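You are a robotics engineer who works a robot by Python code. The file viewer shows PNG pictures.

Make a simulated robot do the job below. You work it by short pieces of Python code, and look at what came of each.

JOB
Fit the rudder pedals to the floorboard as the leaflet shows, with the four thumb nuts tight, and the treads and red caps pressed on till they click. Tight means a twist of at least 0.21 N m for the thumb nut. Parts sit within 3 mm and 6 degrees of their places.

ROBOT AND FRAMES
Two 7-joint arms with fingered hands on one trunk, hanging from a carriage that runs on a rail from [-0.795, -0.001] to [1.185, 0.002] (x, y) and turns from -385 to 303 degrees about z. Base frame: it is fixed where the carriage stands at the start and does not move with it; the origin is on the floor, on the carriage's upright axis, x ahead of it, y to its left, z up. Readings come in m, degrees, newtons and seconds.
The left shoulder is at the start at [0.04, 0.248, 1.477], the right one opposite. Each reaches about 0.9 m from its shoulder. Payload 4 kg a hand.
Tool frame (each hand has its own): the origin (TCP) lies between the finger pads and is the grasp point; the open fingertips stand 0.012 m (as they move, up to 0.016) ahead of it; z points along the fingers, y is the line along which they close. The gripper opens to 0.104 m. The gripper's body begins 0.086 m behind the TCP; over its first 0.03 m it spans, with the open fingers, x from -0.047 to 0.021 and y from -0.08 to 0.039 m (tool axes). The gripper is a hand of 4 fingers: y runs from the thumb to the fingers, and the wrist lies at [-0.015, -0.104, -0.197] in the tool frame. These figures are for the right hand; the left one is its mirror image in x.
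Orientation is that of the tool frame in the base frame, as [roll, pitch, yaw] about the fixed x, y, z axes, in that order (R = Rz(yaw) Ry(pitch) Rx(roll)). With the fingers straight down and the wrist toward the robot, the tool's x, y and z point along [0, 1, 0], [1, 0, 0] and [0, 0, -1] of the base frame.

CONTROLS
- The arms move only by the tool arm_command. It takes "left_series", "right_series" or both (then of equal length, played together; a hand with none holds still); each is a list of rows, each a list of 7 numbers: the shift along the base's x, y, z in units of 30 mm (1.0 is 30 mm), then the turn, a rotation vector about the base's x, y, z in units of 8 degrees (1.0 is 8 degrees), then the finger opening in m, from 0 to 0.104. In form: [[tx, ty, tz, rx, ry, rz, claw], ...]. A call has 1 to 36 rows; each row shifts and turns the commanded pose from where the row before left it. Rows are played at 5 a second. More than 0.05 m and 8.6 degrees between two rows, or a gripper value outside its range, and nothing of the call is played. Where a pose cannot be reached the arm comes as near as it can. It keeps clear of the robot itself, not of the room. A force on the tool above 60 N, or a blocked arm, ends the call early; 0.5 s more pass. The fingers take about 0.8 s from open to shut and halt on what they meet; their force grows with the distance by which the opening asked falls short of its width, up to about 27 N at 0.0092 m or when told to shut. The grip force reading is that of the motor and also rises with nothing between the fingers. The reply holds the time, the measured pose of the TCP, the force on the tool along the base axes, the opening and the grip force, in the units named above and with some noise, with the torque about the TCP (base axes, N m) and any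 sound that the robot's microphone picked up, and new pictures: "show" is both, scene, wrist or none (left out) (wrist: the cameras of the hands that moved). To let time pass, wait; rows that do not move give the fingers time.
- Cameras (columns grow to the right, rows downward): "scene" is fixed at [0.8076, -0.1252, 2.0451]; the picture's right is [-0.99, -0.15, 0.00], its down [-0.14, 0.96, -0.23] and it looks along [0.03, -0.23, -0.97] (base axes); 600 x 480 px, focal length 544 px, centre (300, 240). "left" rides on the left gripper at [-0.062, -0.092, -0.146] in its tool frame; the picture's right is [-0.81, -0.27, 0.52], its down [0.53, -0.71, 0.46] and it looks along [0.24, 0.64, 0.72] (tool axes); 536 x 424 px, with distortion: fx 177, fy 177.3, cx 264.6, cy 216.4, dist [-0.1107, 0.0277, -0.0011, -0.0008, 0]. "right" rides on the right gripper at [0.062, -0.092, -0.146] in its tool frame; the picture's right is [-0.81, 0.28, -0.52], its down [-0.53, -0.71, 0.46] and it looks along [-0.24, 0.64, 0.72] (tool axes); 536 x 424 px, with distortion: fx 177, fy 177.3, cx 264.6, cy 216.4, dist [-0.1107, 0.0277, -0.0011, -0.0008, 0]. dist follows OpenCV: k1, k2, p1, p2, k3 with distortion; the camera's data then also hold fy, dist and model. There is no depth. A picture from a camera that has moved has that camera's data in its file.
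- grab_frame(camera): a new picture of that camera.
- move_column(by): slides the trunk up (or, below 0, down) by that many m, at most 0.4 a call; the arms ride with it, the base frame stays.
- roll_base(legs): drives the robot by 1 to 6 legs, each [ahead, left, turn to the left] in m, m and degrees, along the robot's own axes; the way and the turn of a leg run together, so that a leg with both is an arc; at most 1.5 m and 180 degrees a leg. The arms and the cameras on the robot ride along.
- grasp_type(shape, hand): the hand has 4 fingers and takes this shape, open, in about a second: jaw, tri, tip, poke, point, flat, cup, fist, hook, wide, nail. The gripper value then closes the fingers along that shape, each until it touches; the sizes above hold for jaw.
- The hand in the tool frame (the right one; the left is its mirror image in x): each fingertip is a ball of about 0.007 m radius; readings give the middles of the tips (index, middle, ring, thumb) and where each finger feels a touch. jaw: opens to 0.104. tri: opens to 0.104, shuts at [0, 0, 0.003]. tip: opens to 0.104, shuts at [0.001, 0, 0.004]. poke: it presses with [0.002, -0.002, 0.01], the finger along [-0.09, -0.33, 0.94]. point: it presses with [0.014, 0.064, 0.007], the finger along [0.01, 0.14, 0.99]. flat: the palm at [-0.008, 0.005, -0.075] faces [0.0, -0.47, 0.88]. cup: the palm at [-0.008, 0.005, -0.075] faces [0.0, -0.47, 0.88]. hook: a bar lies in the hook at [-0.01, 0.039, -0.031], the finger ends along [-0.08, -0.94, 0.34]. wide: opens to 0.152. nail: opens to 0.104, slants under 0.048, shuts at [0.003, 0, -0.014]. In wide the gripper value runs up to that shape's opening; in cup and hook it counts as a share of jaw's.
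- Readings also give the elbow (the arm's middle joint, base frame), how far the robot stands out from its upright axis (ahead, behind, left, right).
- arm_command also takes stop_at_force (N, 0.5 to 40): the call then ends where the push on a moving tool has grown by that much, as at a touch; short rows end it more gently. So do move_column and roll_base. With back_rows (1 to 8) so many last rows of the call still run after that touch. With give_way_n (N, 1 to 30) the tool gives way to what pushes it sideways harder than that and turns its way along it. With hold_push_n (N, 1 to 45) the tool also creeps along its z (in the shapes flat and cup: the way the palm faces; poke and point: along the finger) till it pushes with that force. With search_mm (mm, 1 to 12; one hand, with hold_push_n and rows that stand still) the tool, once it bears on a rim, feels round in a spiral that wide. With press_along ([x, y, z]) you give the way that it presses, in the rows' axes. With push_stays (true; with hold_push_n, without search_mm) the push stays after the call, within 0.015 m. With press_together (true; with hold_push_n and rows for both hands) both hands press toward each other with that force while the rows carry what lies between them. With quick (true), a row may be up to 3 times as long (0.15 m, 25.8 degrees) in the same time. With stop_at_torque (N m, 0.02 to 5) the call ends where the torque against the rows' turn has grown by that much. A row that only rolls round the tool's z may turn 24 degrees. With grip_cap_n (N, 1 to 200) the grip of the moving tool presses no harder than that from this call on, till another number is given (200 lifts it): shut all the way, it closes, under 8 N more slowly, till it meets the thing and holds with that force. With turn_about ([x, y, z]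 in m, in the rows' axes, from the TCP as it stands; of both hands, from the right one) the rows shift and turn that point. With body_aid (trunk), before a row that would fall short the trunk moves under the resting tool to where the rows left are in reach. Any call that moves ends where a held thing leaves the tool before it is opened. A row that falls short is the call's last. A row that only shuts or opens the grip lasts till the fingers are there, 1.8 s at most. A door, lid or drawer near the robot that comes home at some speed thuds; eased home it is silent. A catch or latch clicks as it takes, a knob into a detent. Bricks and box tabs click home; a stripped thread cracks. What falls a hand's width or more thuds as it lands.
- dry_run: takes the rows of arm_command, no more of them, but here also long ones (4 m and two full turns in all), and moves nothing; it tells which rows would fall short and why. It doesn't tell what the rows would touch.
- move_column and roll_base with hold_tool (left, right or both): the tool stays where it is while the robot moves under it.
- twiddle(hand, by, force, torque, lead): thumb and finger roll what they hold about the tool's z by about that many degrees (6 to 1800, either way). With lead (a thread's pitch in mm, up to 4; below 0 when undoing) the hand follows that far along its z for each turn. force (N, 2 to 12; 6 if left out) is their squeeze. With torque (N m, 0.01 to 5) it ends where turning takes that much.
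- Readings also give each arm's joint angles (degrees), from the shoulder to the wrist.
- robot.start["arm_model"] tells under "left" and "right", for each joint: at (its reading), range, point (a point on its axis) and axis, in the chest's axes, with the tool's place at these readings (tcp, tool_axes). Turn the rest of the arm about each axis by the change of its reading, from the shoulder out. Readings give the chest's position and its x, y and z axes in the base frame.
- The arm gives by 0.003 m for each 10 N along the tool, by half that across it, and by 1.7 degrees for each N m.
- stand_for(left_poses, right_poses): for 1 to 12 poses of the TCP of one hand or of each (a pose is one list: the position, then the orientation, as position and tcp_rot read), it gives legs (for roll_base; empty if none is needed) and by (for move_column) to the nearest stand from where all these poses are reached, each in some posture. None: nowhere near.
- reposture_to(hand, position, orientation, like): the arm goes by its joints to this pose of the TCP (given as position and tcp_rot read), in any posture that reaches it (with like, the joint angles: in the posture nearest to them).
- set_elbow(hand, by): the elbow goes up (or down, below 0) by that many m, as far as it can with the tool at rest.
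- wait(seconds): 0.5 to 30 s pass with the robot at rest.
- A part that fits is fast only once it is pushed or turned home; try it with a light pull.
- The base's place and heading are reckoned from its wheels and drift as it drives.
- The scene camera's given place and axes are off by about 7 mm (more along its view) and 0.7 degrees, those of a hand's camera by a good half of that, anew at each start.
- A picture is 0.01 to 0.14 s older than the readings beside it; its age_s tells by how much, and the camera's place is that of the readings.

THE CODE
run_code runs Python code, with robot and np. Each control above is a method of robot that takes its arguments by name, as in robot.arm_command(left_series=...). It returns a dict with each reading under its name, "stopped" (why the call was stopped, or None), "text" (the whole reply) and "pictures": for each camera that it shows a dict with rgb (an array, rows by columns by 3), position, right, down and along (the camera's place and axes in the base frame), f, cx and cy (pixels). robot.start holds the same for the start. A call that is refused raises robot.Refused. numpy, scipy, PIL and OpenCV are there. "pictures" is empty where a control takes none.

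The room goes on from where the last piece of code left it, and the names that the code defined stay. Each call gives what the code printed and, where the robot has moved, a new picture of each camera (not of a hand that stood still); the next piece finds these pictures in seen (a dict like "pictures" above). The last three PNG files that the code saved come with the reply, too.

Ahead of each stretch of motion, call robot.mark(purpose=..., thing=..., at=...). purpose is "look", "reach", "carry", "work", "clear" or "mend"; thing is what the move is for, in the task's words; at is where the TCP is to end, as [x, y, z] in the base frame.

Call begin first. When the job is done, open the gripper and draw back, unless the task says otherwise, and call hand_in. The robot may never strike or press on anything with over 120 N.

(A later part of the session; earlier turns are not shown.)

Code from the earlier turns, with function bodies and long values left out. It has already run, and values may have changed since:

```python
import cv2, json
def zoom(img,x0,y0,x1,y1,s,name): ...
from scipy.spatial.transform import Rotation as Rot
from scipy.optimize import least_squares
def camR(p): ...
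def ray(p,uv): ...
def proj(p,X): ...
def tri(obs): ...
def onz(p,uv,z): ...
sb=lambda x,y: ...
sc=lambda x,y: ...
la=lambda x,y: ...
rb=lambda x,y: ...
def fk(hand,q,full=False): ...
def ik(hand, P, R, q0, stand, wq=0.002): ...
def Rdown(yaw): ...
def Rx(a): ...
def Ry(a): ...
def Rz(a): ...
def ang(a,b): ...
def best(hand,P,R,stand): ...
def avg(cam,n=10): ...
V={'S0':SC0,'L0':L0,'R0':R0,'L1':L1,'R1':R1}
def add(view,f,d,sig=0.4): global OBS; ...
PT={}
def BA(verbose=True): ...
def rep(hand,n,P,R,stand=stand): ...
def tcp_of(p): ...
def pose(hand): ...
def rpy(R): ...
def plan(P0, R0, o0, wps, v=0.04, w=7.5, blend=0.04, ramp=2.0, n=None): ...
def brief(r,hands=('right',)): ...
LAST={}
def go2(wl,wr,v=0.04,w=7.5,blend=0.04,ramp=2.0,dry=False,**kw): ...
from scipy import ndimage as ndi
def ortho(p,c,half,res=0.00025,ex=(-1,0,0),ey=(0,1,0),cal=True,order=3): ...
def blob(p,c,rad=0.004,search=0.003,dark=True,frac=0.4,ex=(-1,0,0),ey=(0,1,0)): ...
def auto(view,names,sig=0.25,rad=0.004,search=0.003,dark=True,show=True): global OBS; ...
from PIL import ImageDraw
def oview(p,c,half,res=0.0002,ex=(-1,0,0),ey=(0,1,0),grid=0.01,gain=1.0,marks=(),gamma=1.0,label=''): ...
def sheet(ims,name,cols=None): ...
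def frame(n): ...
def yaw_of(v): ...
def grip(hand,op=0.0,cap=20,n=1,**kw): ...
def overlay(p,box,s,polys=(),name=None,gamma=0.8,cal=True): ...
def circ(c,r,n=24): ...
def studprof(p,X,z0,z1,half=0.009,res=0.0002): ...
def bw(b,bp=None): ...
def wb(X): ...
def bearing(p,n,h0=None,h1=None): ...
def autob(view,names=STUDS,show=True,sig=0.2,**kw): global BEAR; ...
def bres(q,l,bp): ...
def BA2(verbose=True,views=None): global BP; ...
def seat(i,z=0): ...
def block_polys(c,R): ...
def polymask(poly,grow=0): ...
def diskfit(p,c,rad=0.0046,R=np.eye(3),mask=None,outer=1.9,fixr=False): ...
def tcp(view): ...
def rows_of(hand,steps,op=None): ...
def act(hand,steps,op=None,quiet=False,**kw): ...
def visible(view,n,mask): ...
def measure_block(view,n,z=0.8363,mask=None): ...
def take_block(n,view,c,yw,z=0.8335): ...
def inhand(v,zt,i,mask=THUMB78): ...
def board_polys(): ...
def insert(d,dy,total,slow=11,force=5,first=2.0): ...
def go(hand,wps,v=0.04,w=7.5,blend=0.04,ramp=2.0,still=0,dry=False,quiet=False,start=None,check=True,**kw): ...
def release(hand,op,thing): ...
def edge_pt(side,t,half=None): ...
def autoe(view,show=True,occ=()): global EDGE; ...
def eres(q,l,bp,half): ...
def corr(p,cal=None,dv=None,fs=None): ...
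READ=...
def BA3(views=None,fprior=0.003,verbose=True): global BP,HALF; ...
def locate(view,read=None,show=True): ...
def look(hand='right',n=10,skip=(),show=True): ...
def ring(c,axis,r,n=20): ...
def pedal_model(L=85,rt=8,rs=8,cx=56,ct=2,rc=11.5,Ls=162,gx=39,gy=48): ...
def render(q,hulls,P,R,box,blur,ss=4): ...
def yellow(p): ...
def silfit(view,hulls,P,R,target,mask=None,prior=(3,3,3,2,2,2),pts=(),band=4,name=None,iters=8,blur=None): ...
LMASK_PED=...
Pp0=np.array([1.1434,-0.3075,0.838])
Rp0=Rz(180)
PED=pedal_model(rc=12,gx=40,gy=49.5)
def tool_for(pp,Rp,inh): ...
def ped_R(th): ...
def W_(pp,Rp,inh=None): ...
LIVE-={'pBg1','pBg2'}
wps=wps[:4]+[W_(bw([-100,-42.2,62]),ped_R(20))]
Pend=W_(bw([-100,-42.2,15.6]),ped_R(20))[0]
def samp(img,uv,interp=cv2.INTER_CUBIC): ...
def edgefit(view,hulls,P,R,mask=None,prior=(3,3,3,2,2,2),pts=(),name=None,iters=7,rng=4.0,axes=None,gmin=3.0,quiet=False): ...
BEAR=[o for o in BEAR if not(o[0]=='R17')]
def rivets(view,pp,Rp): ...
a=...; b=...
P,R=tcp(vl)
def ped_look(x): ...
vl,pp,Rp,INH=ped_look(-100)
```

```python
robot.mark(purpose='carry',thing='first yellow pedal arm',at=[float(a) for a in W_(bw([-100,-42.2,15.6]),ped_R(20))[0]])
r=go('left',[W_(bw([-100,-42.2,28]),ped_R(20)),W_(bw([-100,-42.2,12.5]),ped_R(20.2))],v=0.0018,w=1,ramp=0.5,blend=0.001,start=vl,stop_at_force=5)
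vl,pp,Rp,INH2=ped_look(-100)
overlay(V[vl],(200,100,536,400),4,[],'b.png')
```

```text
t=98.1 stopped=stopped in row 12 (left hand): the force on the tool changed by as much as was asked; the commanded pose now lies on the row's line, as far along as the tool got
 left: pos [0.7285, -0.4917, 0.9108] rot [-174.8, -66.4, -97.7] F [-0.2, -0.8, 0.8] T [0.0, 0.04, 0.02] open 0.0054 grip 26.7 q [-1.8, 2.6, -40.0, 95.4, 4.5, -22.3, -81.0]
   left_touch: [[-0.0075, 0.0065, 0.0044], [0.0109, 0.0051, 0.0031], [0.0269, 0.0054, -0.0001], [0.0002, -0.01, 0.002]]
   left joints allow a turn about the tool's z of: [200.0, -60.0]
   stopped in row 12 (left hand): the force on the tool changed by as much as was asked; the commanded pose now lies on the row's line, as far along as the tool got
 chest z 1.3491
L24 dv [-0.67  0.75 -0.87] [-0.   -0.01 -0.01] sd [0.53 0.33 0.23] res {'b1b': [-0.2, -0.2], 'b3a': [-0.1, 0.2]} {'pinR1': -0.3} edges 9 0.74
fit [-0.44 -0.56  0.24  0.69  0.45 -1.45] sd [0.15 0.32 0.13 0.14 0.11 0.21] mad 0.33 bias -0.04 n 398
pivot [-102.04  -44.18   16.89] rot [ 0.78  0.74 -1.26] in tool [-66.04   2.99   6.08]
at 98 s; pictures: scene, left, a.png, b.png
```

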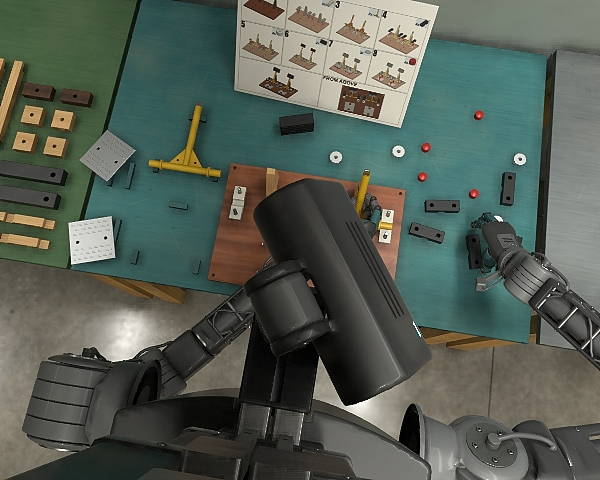

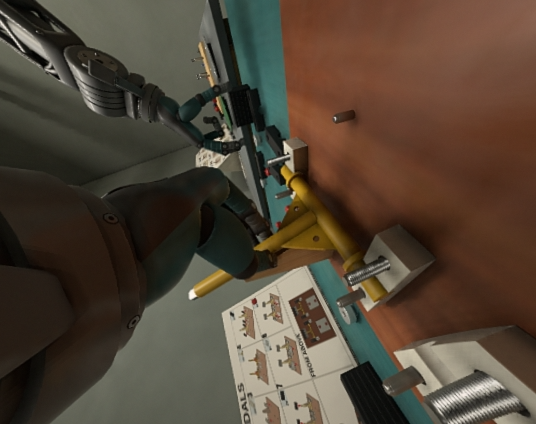

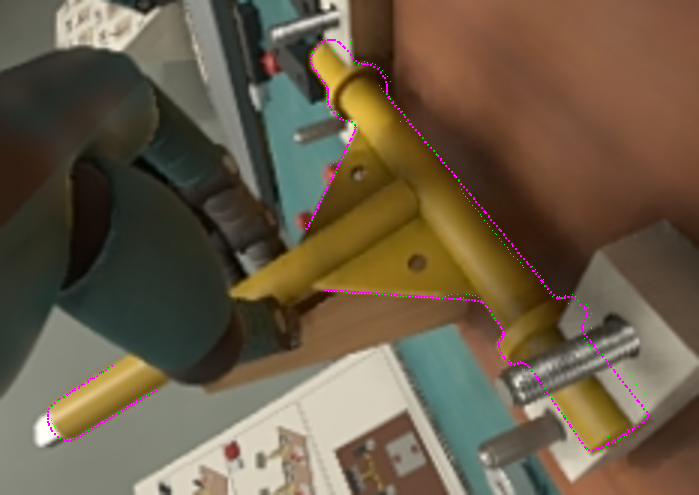

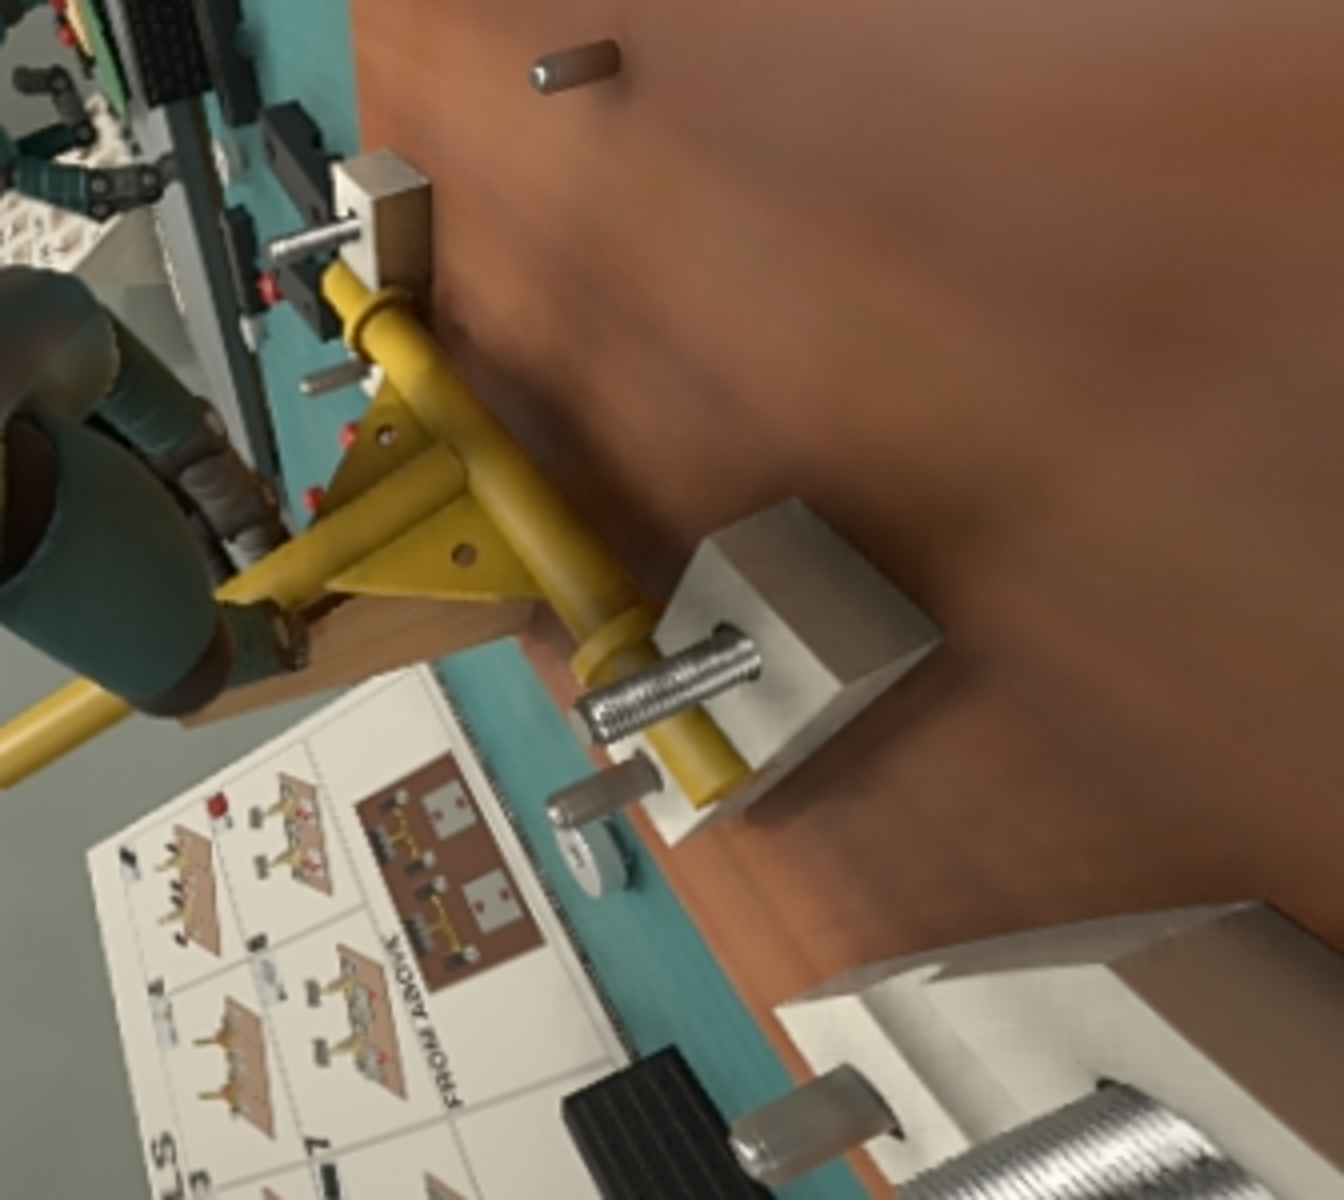

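```python
release('left',0.04,'first yellow pedal arm')
V['Lrel']=avg('left',6)
P,R=pose('left')
gA=(PT['pAg1']+PT['pAg2'])/2; print(gA,PT['pAg1']-PT['pAg2'])
robot.mark(purpose='reach',thing='second yellow pedal arm',at=[gA[0],gA[1]-0.0485,0.841])
wps=[(P-0.06*R[:,2]+[0.005,0,0],None,None),([0.86,-0.40,0.96],Rx(-58)@Rdown(-90),0.05),([1.06,-0.43,0.96],Rx(-22)@Rdown(-90),None),([gA[0],gA[1]-0.0485,0.925],Rdown(-90),None)]
r=go('left',wps,v=0.04,w=7,blend=0.03)
r=robot.move_column(by=-0.04,hold_tool='right'); LAST['r']=r; brief(r,('left','right'))
vl=look('left',skip=['pAg1','pAg2'])
LMASK_OPEN=polymask([(0,150),(225,165),(275,225),(286,290),(250,297),(200,262),(150,310),(0,424)],2.5)
pp,Rp=edgefit(vl,PED,np.array([gA[0],gA[1]+0.0172,0.8387]),Rz(180),LMASK_OPEN,name='a.png'); print(pp,rpy(Rp),tcp(vl)[0])
overlay(V['Lrel'],(150,100,486,400),4,[],'b.png')
```

```text
released [0.7286, -0.4912, 0.9104] 0.0401 [0.0, 0.4, 0.7] []
[ 1.1437 -0.5502  0.8402] [ 0.0419 -0.0002 -0.    ]
t=103.2 stopped=None
 left: pos [1.1422, -0.5982, 0.9258] rot [179.6, -0.5, -90.2] F [0.2, -0.4, -0.5] T [0.02, 0.0, 0.0] open 0.0489 grip 0.1 q [45.2, 30.4, -28.7, 49.0, 78.2, -87.7, -93.2]
   left joints allow a turn about the tool's z of: [20.0, -240.0]
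 chest z 1.3489
t=104.5 stopped=None
 left: pos [1.1424, -0.5974, 0.8864] rot [179.7, -0.1, -90.3] F [1.1, -0.6, 0.2] T [0.0, -0.05, 0.0] open 0.0489 grip 0.0 q [45.5, 30.0, -28.7, 48.2, 77.9, -87.9, -93.4]
 right: pos [0.4492, -0.4443, 0.8765] rot [179.7, 0.2, 12.0] F [-0.3, 0.6, 0.4] T [0.01, 0.06, -0.02] open 0.0883 grip 0.1 q [51.0, 82.6, -88.7, 114.1, 34.1, -28.6, 51.3]
 chest z 1.3103
L25 dv [-0.67 -0.9   0.21] [-0.02 -0.    0.01] sd [0.3  0.29 0.31] res {'BL': [0.0, 0.2], 'TL': [-0.2, -0.1]} {'pinL1': -0.2} edges 10 0.1
fit [-0.75 -0.01 -0.56  0.16  0.32  0.08] sd [0.1  0.05 0.32 0.17 0.24 0.04] mad 0.09 bias -0.03 n 357
[ 1.143  -0.533   0.8381] [  -0.16   -0.32 -179.92] [ 1.1427 -0.5987  0.8859]
at 105 s; pictures: scene, left, a.png, b.png
```

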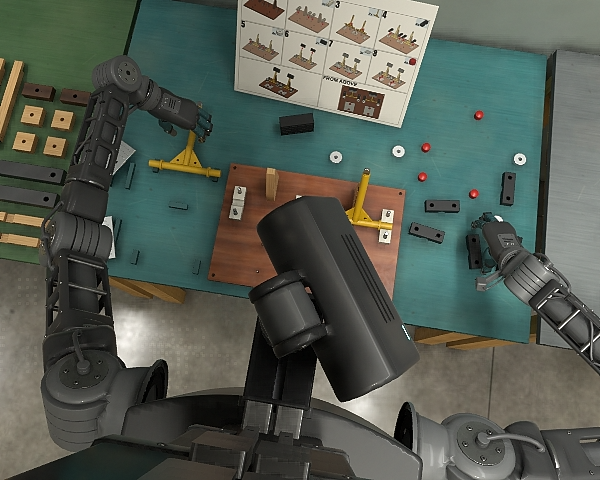

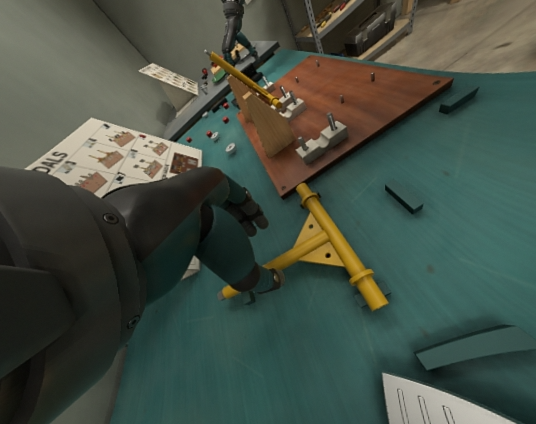

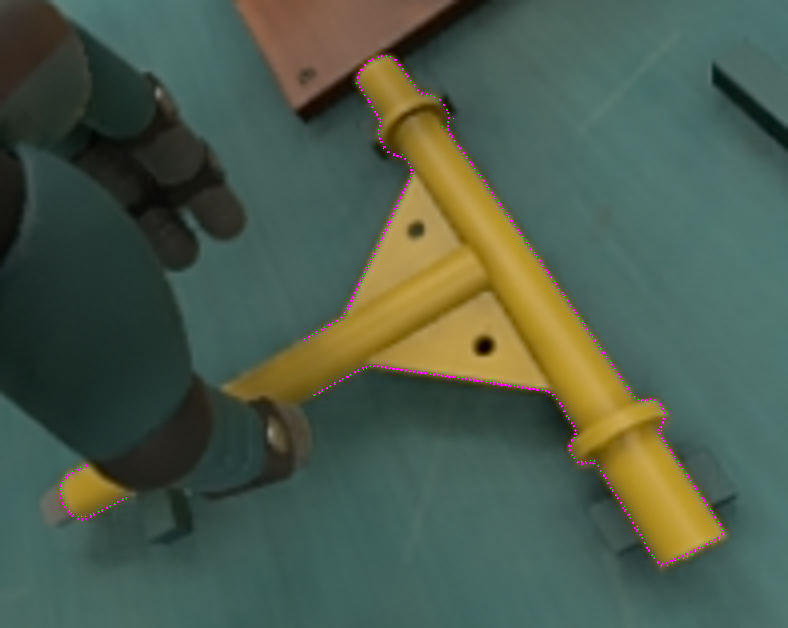

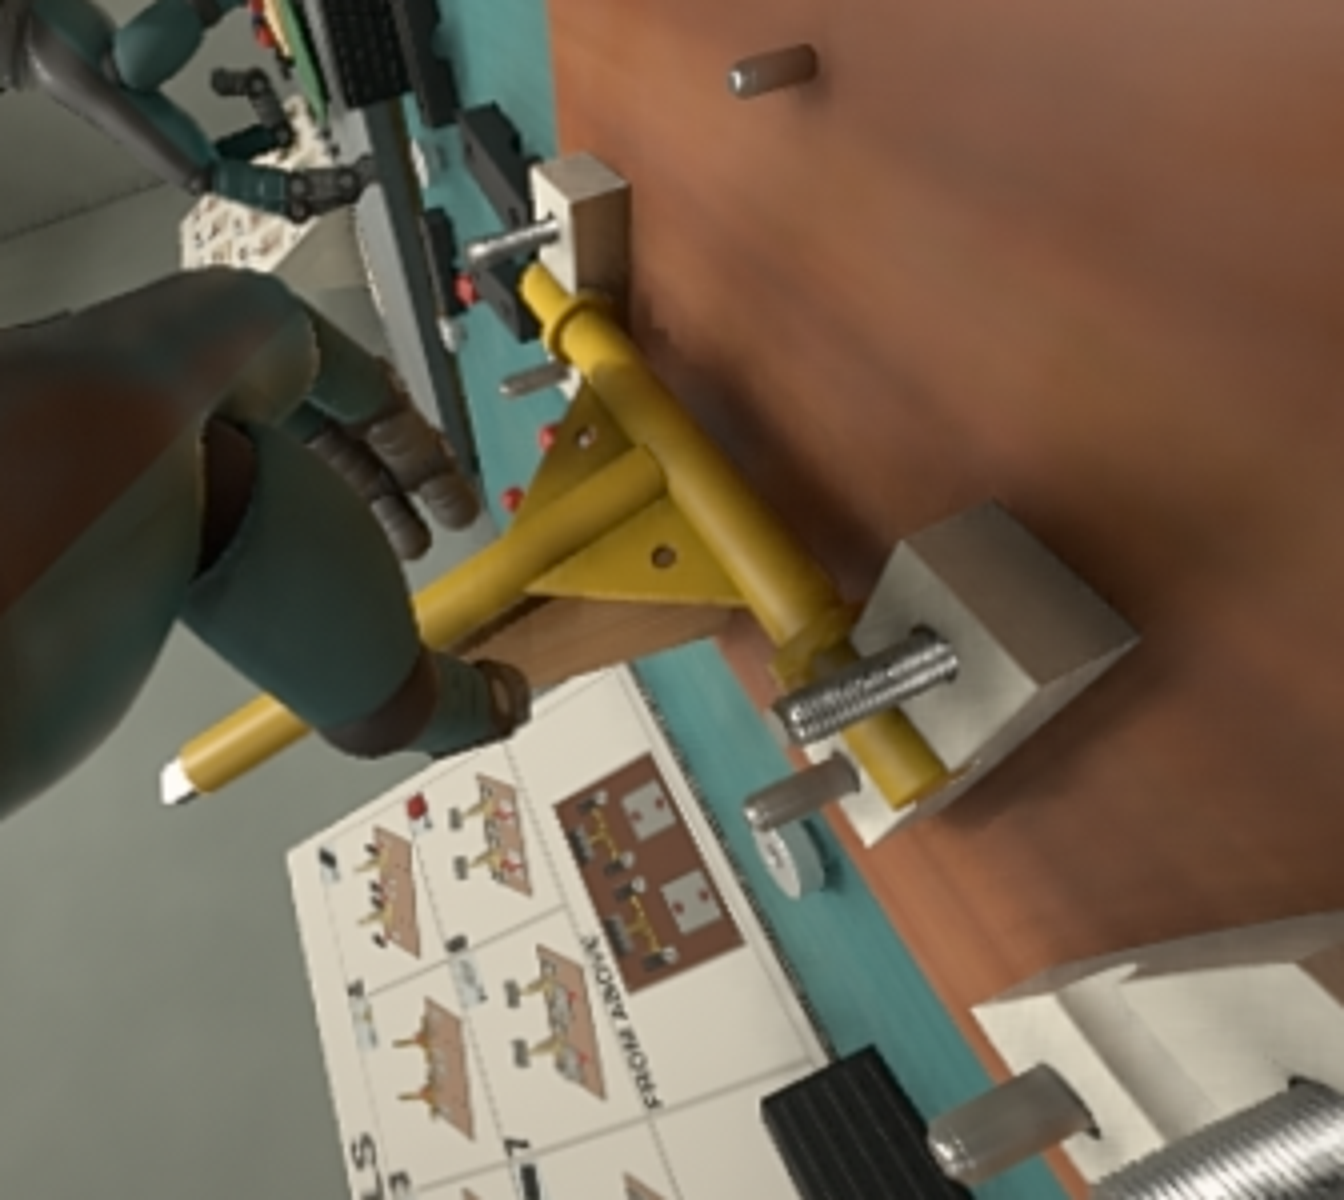

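```python
tg=[1.1428,-0.5985,0.8405]
r=go('left',[([tg[0],tg[1],0.86],Rdown(-92.3),None),(tg,None,None)],v=0.005,w=2,ramp=0.5,blend=0.004,start=vl,stop_at_force=4)
assert r['stopped'] is None
r=grip('left',0.0,200)
LIVE-={'pAg1','pAg2'}
vl=look('left')
pp,Rp=edgefit(vl,PED,pp,Rp,LMASK_PED,name='a.png'); P,R=tcp(vl); print(pp,rpy(Rp),P,R.T@(pp-P)*1000)
INH=(R.T@(pp-P),R.T@Rp)
wps=[W_(pp+[0,0.003,0.035],Rp),W_([1.14,-0.47,0.90],ped_R(60)),W_([1.06,-0.42,0.905],ped_R(26)),W_([0.945,-0.42,0.898],ped_R(21)),W_(bw([100,-42.2,62]),ped_R(21))]
for w_ in wps: print(w_[0],rpy(w_[1]))
go('left',wps,v=0.03,w=6,blend=0.025,start=vl,dry=True)
```

```text
t=106.9 stopped=None
 left: pos [1.1429, -0.5978, 0.8413] rot [-179.9, -0.1, -92.2] F [0.4, -0.6, -0.1] T [0.02, 0.03, 0.0] open 0.0489 grip 0.1 q [48.0, 25.7, -30.0, 35.8, 76.3, -85.2, -102.5]
   left joints allow a turn about the tool's z of: [10.0, -220.0]
 chest z 1.3103
t=108.8 stopped=None
 left: pos [1.1432, -0.5975, 0.8408] rot [-179.9, -0.1, -92.2] F [0.0, -0.5, -0.4] T [0.01, 0.03, 0.0] open 0.0092 grip 26.7 q [48.0, 25.7, -30.0, 35.8, 76.3, -85.2, -102.5]
   left_mean force: [-0.17, 0.03, -0.04]
   left_touch: [[-0.0063, 0.0056, 0.0033], [0.0113, 0.0051, 0.0022], [0.0273, 0.0051, 0.0003], [0.0003, -0.0105, 0.0018]]
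   right_mean force: [-0.04, -0.09, -0.16]
   left joints allow a turn about the tool's z of: [10.0, -220.0]
 chest z 1.3103
[[-0.0063, 0.0101, 0.0037], [0.0109, 0.0099, 0.0039], [0.0275, 0.01, -0.0002], [-0.0003, -0.0147, 0.0032]]
L26 dv [-1.75  0.01  1.21] [-0.01  0.    0.01] sd [0.28 0.23 0.26] res {'BL': [0.0, 0.1], 'TL': [0.1, -0.1]} {'pinL1': -0.2, 'pinL2': 0.1} edges 11 0.07
fit [ 0.54  0.1  -0.44 -0.17  0.25  0.76] sd [0.08 0.04 0.16 0.09 0.16 0.04] mad 0.14 bias -0.02 n 399
[ 1.1435 -0.5329  0.8377] [   0.     -0.57 -179.16] [ 1.1435 -0.5976  0.8397] [-64.6575   2.3708   2.0649]
[ 1.1435 -0.5946  0.8747] [-179.98    0.05  -92.13]
[ 1.1391 -0.525   0.9341] [-177.69  -29.88  -93.34]
[ 1.059  -0.4466  0.964 ] [-173.35  -63.76  -96.65]
[ 0.944  -0.4413  0.9591] [-171.74  -68.72  -98.13]
[ 0.9306 -0.4896  0.9537] [-171.74  -68.72  -98.13]
20 every row is in reach
left fingertips at the last pose, as now bent (base frame): [[0.92, -0.491, 0.947], [0.92, -0.498, 0.963], [0.919, -0.5, 0.98], [0.944, -0.493, 0.954]]
at 109 s; pictures: scene, left, a.png
```

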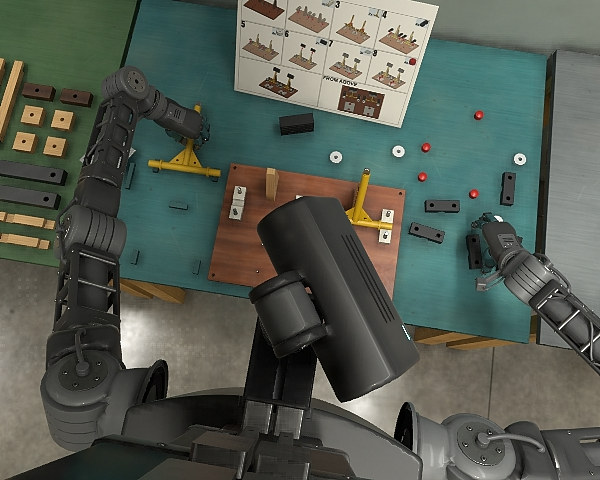

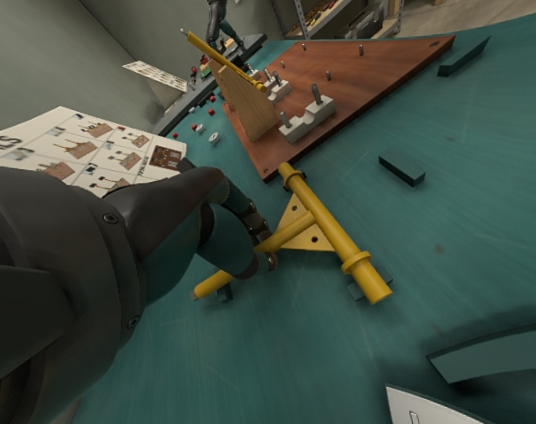

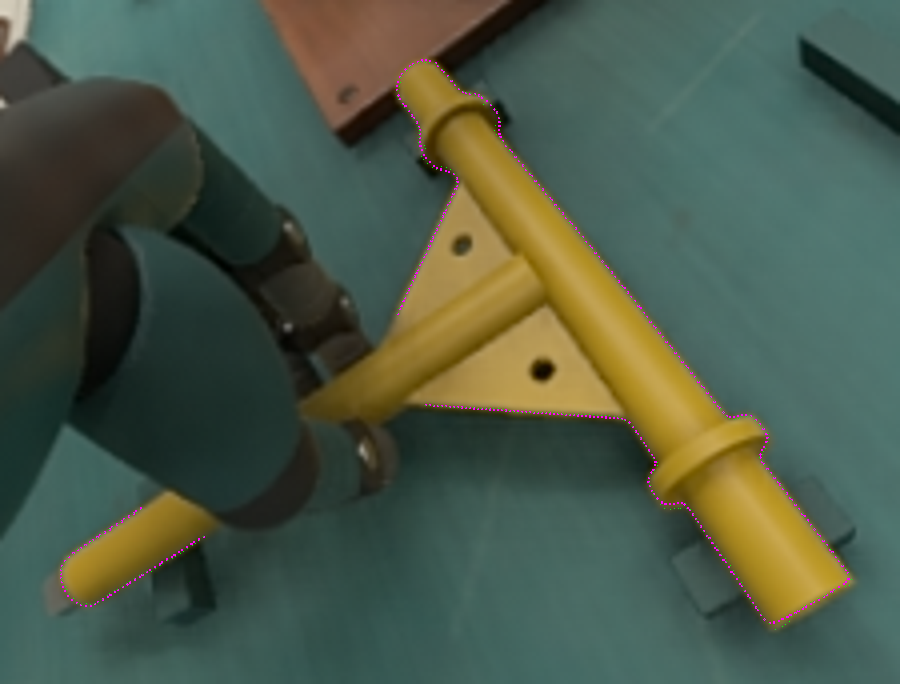

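```python
robot.mark(purpose='carry',thing='second yellow pedal arm',at=[float(a) for a in W_(bw([100,-42.2,15.6]),ped_R(20))[0]])
r=go('left',wps,v=0.03,w=6,blend=0.025,start=vl)
vl,pp,Rp,INH=ped_look(100)
overlay(V[vl],(200,60,536,400),3.5,board_polys(),'b.png')
```

```text
t=111.3 stopped=stopped in row 10 (left hand): the held thing left the tool; the commanded pose is now the measured one
 left: pos [1.1256, -0.5145, 0.9438] rot [-176.9, -36.7, -93.6] F [0.3, -0.2, -0.6] T [0.07, 0.01, -0.02] open 0.0003 grip 26.9 q [-0.5, 49.8, -7.4, 108.5, 78.9, -56.5, -93.8]
   left joints allow a turn about the tool's z of: [190.0, -90.0]
   stopped in row 10 (left hand): the held thing left the tool; the commanded pose is now the measured one
 chest z 1.3099
L27 dv [0.43 0.19 1.15] [ 0.02  0.01 -0.08] sd [0.35 0.4  0.35] res {'BL': [-0.1, 0.2], 'TL': [0.2, -0.0]} {'pinL1': 0.0, 'pinL2': -0.1} edges 13 0.3
fit [ 2.9   2.3   2.59  0.48 -4.77  1.96] sd [0.11 0.39 0.54 0.26 0.46 0.34] mad 0.64 bias 0.0 n 406
pivot [297.04 -32.29  74.23] rot [33.75 -4.94  2.06] in tool [-65.11  -0.56  -1.34]
at 112 s; pictures: scene, left, a.png, b.png
```

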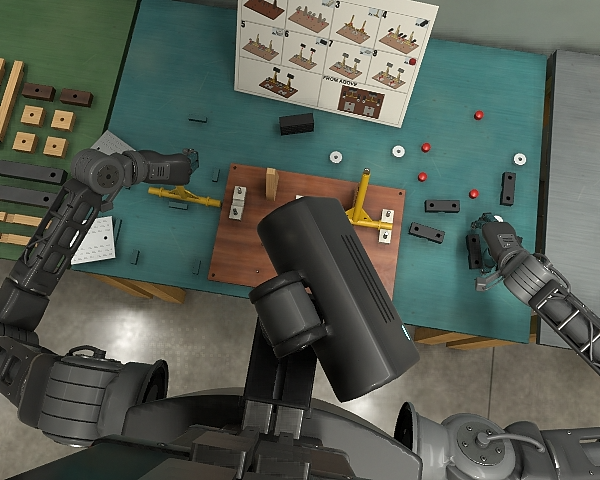

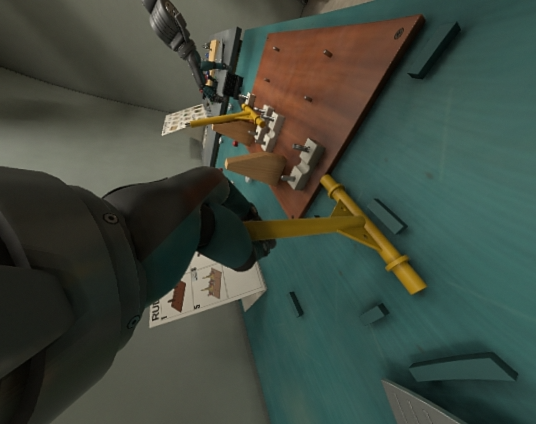

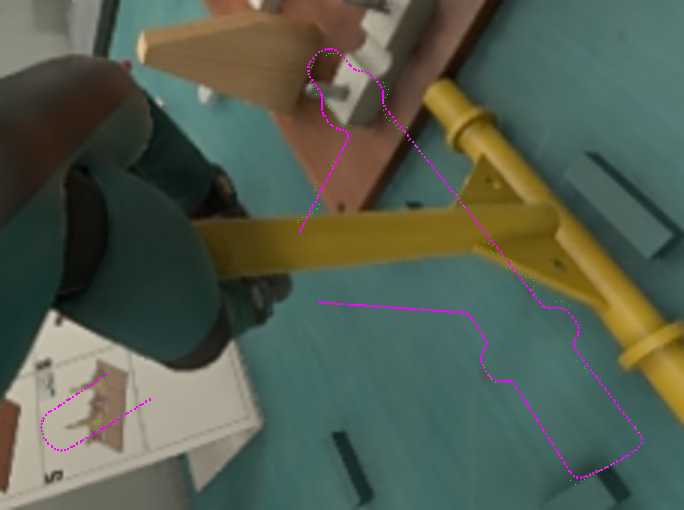

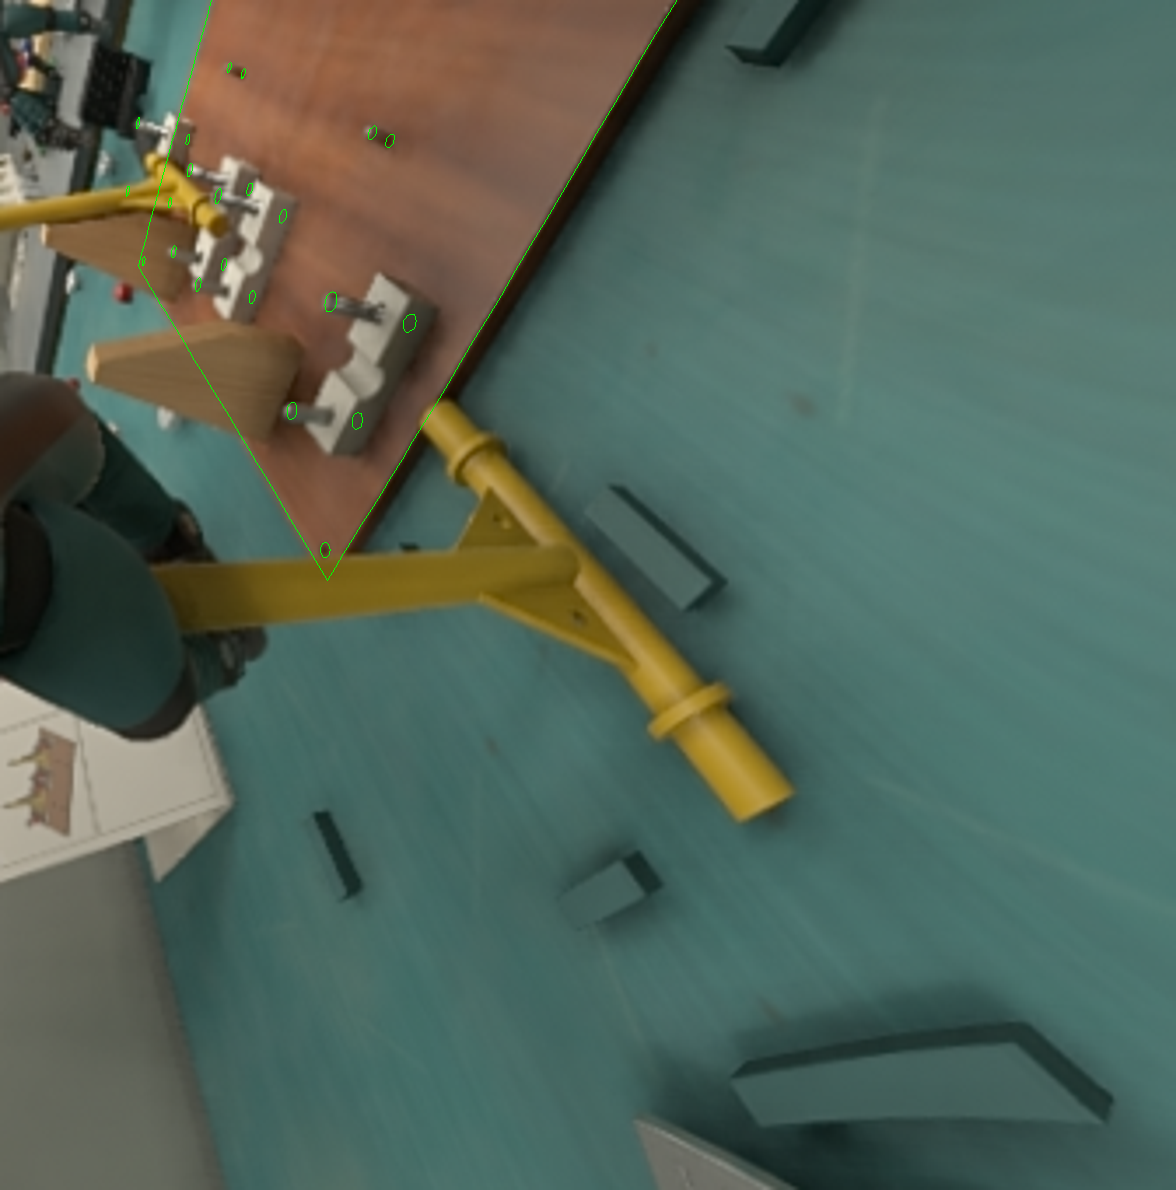

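```python
print(LAST['r']['text'])
V['S27']=avg('scene'); V['S27']['cam']='scene'
ob=[([0.085,0,0],(200+437/3.5,60+412/3.5)),([-0.085,0,0],(200+768/3.5,60+806/3.5)),([0.056,0,0],(200+476/3.5,60+457/3.5)),([-0.056,0,0],(200+690/3.5,60+711/3.5)),([0.021,0.0172,0.0015],(200+501/3.5,60+521/3.5)),([-0.021,0.0172,0.0015],(200+578/3.5,60+617/3.5))]
q=corr(V[vl])
def f(x):
    R_=Rot.from_rotvec(x[3:]).as_matrix()@ped_R(25)
    return np.r_[np.concatenate([proj(q,x[:3]+R_@np.array(a))-b for a,b in ob]),(x[3:])*2]
s_=least_squares(f,[1.13,-0.45,0.83,0,0,0]); pp=s_.x[:3]; Rp=Rot.from_rotvec(s_.x[3:]).as_matrix()@ped_R(25); print(pp,rpy(Rp@ped_R(0).T),s_.fun.round(1))
LMASK_SHUT=polymask([(0,150),(200,160),(225,165),(255,195),(262,220),(247,222),(254,241),(278,239),(276,252),(245,273),(200,262),(150,310),(100,380),(0,424)],2.5)
pp,Rp=edgefit(vl,PED,pp,Rp,LMASK_SHUT,name='a.png',prior=(5,5,5,12,5,5),rng=8,iters=10); print(pp,rpy(Rp@ped_R(0).T))
P,R=tcp(vl); print('TCP',P,rpy(R)); print('stem in tool',[(s,np.round(R.T@(pp+Rp@[0,s/1000,0]-P)*1000,1)) for s in (0,100,120,140,162,174)])
print('ends',pp+Rp@[0.085,0,0],pp+Rp@[-0.085,0,0], 'tip',pp+Rp@[0,0.174,0])
overlay(V['S27'],(120,130,260,250),7,[[pp+Rp@[0.085,0,0],pp+Rp@[-0.085,0,0]],[pp,pp+Rp@[0,0.174,0]]],'b.png')
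V['R27']=avg('right')
```

```text
time: 111.3
left_position: [1.1256, -0.5145, 0.9438]
left_tcp_rot: [-176.9, -36.7, -93.6]
left_force: [0.3, -0.2, -0.6]
left_torque: [0.07, 0.01, -0.02]
left_opening: 0.0003
left_gripper_force: 26.9
left_shape: jaw
left_fingertips: [[-0.0062, 0.005, 0.0039], [0.011, 0.0006, 0.0019], [0.0267, 0.0043, -0.0023], [0.0011, 0.0002, -0.0003]]
left_joint angles: [-0.5, 49.8, -7.4, 108.5, 78.9, -56.5, -93.8]
left_elbow: [1.3176, -0.0677, 1.0931]
right_position: [0.4511, -0.4478, 0.8773]
right_tcp_rot: [179.5, 0.1, 11.9]
right_force: [-0.1, -0.4, -0.2]
right_torque: [0.03, 0.03, 0.01]
right_opening: 0.0883
right_gripper_force: 0.0
right_shape: tri
right_fingertips: [[0.008, 0.0503, 0.0038], [-0.0098, 0.0517, 0.0034], [-0.0253, -0.0071, -0.0564], [-0.0001, -0.0523, 0.0021]]
right_joint angles: [51.1, 82.6, -88.7, 114.2, 34.1, -28.6, 51.3]
right_elbow: [0.2557, -0.0932, 1.2645]
left joints allow a turn about the tool's z of: [190.0, -90.0]
trunk travel left (down, up): [-0.432, 0.331]
robot x, y, heading: [0.8261, -0.0017, -90.1]
stands out: [0.546, 0.094, 0.574, 0.633]
chest position: [0.8237, -0.0006, 1.3099]
chest axes: [[-0.0025, -1.0, 0.0023], [1.0, -0.0025, 0.0008], [-0.0008, 0.0023, 1.0]]
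stopped in row 10 (left hand): the held thing left the tool; the commanded pose is now the measured one
[ 1.1323 -0.4646  0.8334] [ 6.69  0.21 -2.5 ] [ 0.   0.1 -0.  -0.   0.2  0.  -0.  -0.1 -0.4 -0.3  0.3  0.4 -0.6  0.  -0.1]
fit [ 0.19 -1.14 -0.89 -2.1  -0.42  0.46] sd [0.09 0.12 0.26 0.24 0.2  0.1 ] mad 0.18 bias -0.11 n 392
[ 1.1325 -0.4658  0.8325] [ 4.61 -0.3  -2.04]
TCP [ 1.1247 -0.5111  0.9424] [-176.94  -36.49  -93.67]
stem in tool [(0, array([-102.2,   -1.6,   61.4])), (100, array([-36.4,  -5.3, -13.9])), (120, array([-23.3,  -6.1, -28.9])), (140, array([-10.1,  -6.8, -44. ])), (162, array([  4.3,  -7.6, -60.5])), (174, array([ 12.2,  -8.1, -69.6]))]
ends [ 1.0475 -0.4629  0.832 ] [ 1.2174 -0.4686  0.8329] tip [ 1.1311 -0.4797  1.0059]
at 112 s; pictures: a.png, b.png
```

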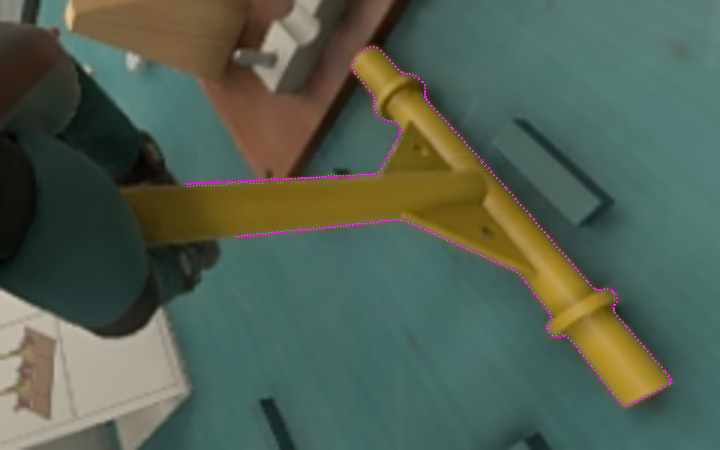

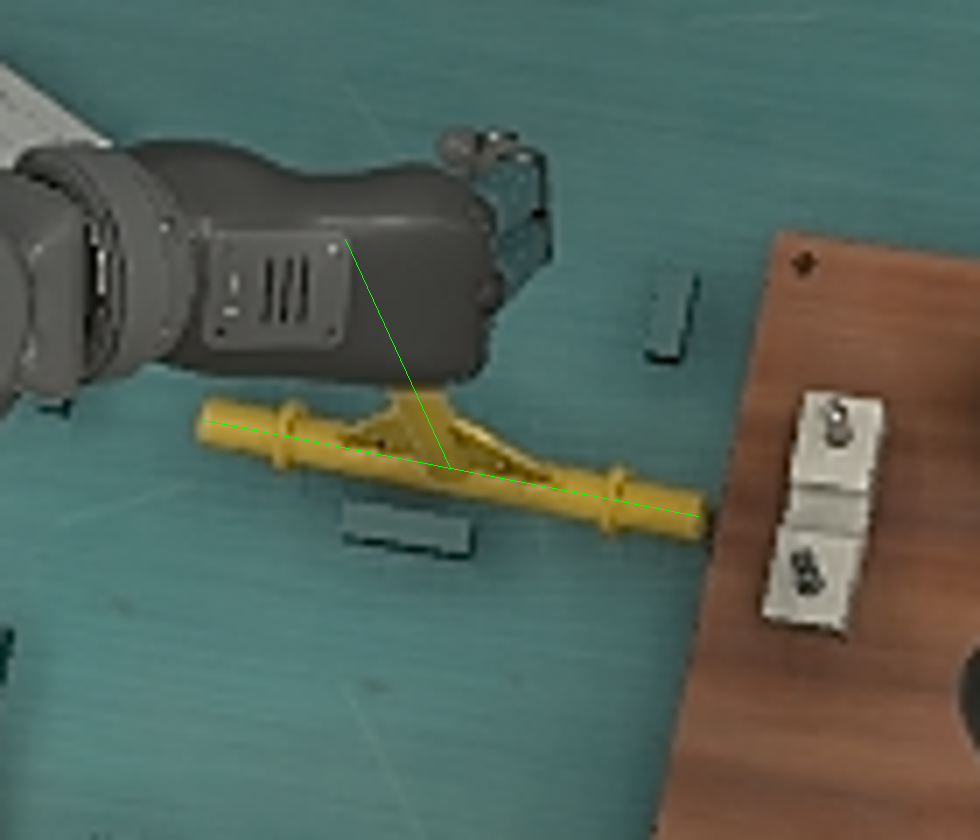

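```python
C0=pp.copy(); VP=np.array([0,-0.003,-0.022])
def lay(th,ph,s=0.122):
    C=C0+[0,-0.012*np.radians(th-4.6),0]; d=Rz(-2)@np.array([0,-np.sin(np.radians(th)),np.cos(np.radians(th))])
    R=Rz(-2.5)@Rx(-ph)@Rdown(-90); return (C+s*d-R@VP,R,None)
for th,ph in ((15,36),(20,36),(30,36),(40,36),(50,32),(60,22),(70,10),(79,0)): print(th,lay(th,ph)[0])
print(tcp(vl)[0])
go('left',[lay(*a) for a in ((20,36),(30,36),(40,36),(50,32),(60,22),(70,10),(79,0))],v=0.02,w=5,dry=True)
```

```text
15 [ 1.1278 -0.5123  0.9325]
20 [ 1.1275 -0.5235  0.9293]
30 [ 1.1268 -0.5448  0.9203]
40 [ 1.1262 -0.5643  0.9081]
50 [ 1.1257 -0.5802  0.8922]
60 [ 1.1254 -0.5911  0.8731]
70 [ 1.1253 -0.5977  0.8525]
79 [ 1.1253 -0.6009  0.8338]
[ 1.1247 -0.5111  0.9424]
13 every row is in reach
left fingertips at the last pose, as now bent (base frame): [[1.12, -0.594, 0.83], [1.123, -0.611, 0.832], [1.12, -0.627, 0.836], [1.124, -0.601, 0.835]]
at 112 s; pictures: scene
```

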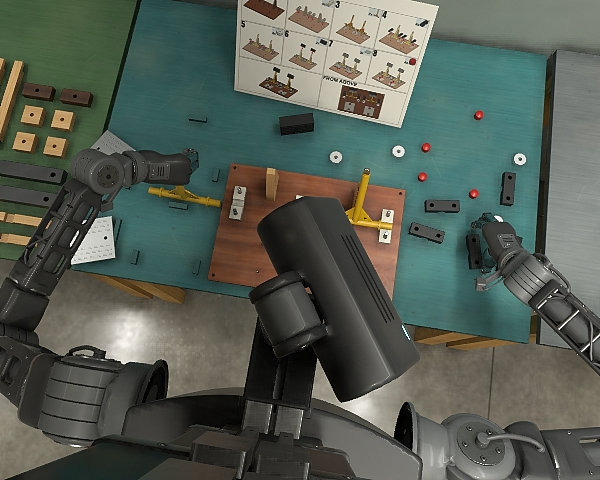

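```python
robot.mark(purpose='mend',thing='second yellow pedal arm (slipped): lay it down',at=[1.1253,-0.6009,0.8338])
P,R=tcp(vl)
r=go('left',[(P+[0.001,-0.016,0.0],None,None),lay(30,36,0.124),lay(38,36)],v=0.006,w=3,ramp=1,blend=0.01,start=vl,stop_at_force=5)
vl=look('left')
overlay(V[vl],(200,100,480,380),4,[],'b.png')
```

```text
t=114.7 stopped=None
 left: pos [1.1251, -0.5592, 0.9092] rot [-180.0, -35.9, -92.5] F [0.3, 0.1, -1.4] T [0.03, 0.04, -0.06] open 0.0003 grip 27.3 q [10.3, 43.3, -13.4, 93.6, 81.3, -58.5, -102.1]
   left_touch: [-, -, -, [-0.0031, -0.0097, -0.0354]]
   left joints allow a turn about the tool's z of: [190.0, -100.0]
 chest z 1.3098
L28 dv [-0.94  1.07  1.19] [-0.01  0.01 -0.01] sd [0.44 0.37 0.42] res {'TL': [-0.2, -0.1]} {'pinL1': -0.3} edges 6 0.39
at 115 s; pictures: scene, left, b.png
```

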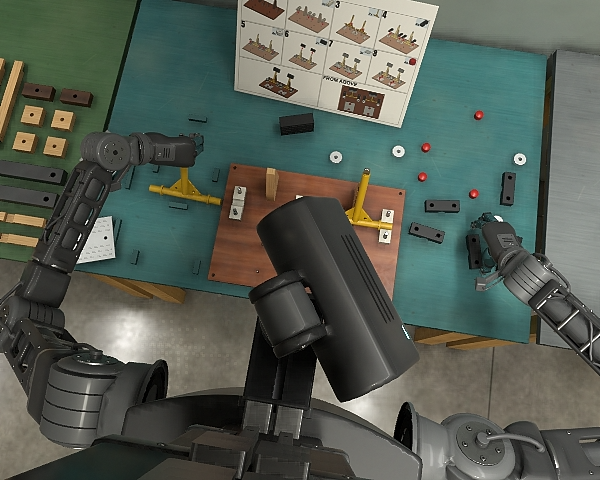

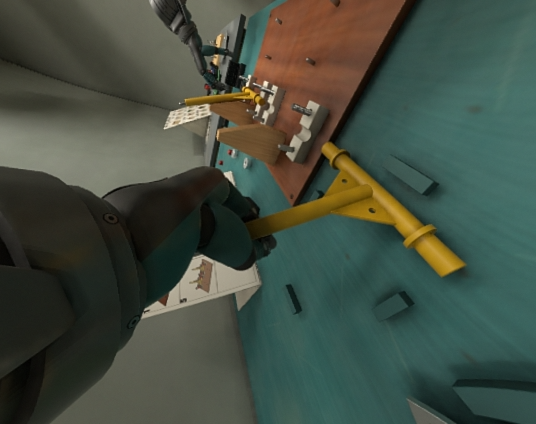

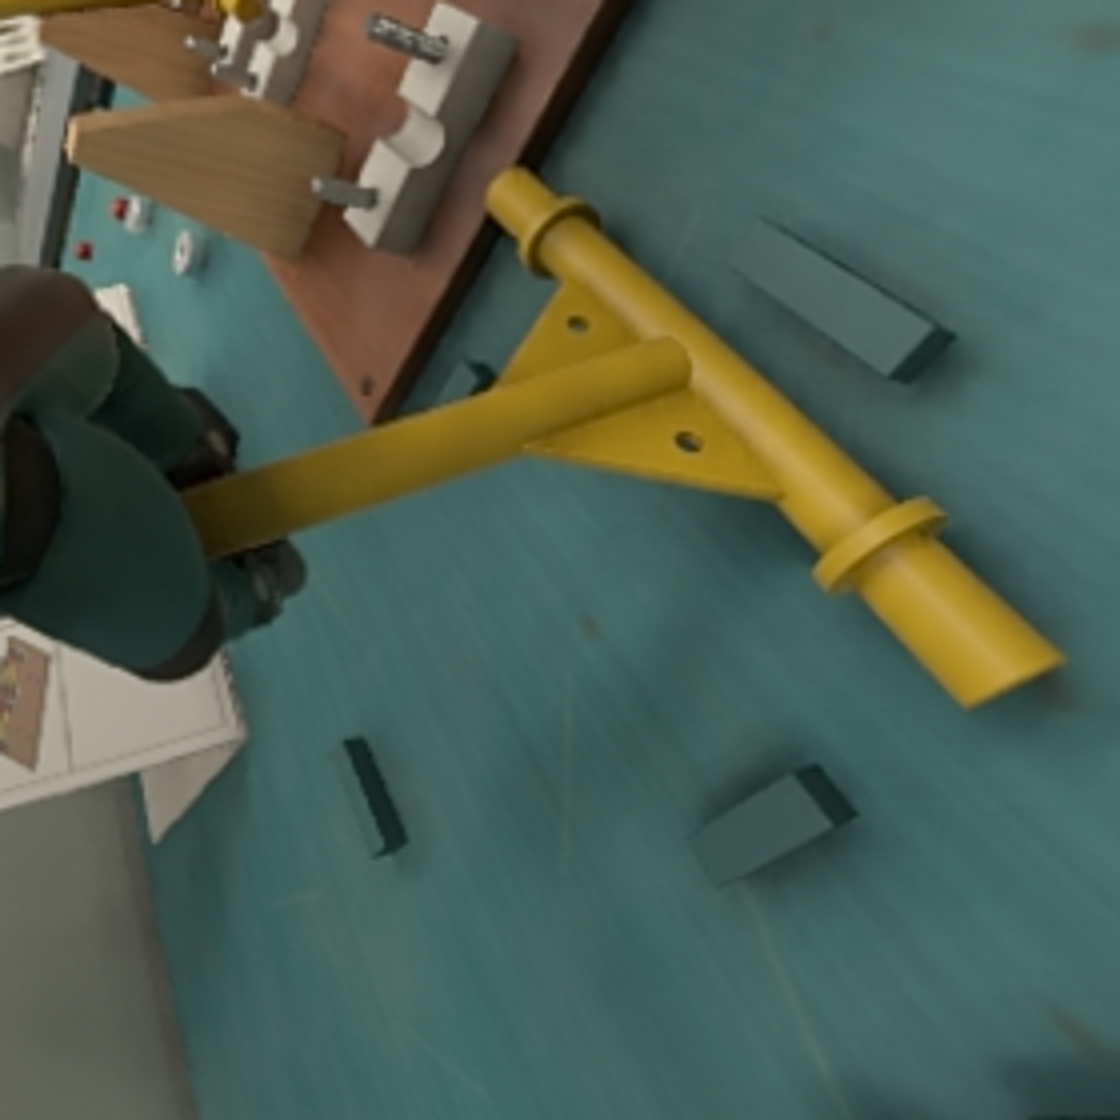

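```python
pp,Rp=edgefit(vl,PED,C0+[0,-0.005,0],Rz(-2)@ped_R(30),LMASK_SHUT,name='a.png',prior=(5,5,3,12,3,4),rng=8,iters=10); print(pp,rpy(Rp@ped_R(0).T))
P,R=tcp(vl); print('stem in tool',[(s,np.round(R.T@(pp+Rp@[0,s/1000,0]-P)*1000,1)) for s in (100,120,140,162,174)])
assert abs(pp[1]+0.471)<0.008
r=go('left',[lay(*a) for a in ((50,32),(60,22),(70,10),(79,0))],v=0.008,w=3.5,ramp=1,blend=0.01,start=vl,stop_at_force=5)
vl=look('left')
overlay(V[vl],(200,100,480,380),4,[],'b.png')
```

```text
fit [-1.67 -0.7  -1.62  0.32 -0.11 -0.62] sd [0.06 0.06 0.16 0.17 0.16 0.07] mad 0.13 bias -0.07 n 488
[ 1.1308 -0.4715  0.8309] [30.32 -0.05 -2.61]
stem in tool [(100, array([-26.4,  -1.6, -28.5])), (120, array([ -8.1,  -1.6, -36.5])), (140, array([ 10.2,  -1.7, -44.6])), (162, array([ 30.3,  -1.7, -53.5])), (174, array([ 41.3,  -1.7, -58.3]))]
t=118.8 stopped=None
 left: pos [1.1242, -0.601, 0.8341] rot [179.6, -0.1, -92.4] F [-0.3, -0.2, 0.0] T [0.0, 0.04, -0.01] open 0.0003 grip 11.7 q [48.5, 24.0, -31.0, 34.4, 76.6, -83.9, -102.6]
   left_touch: [[-0.0077, 0.0093, -0.0259], -, -, [-0.002, -0.0057, -0.0267]]
   left joints allow a turn about the tool's z of: [10.0, -220.0]
 chest z 1.3098
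L29 dv [-1.03  0.25  0.13] [-0.01 -0.   -0.  ] sd [0.26 0.22 0.22] res {'BL': [0.0, 0.1], 'TL': [-0.0, -0.0]} {'pinL1': -0.3, 'pinL2': -0.1} edges 11 0.07
at 119 s; pictures: scene, left, a.png, b.png
```

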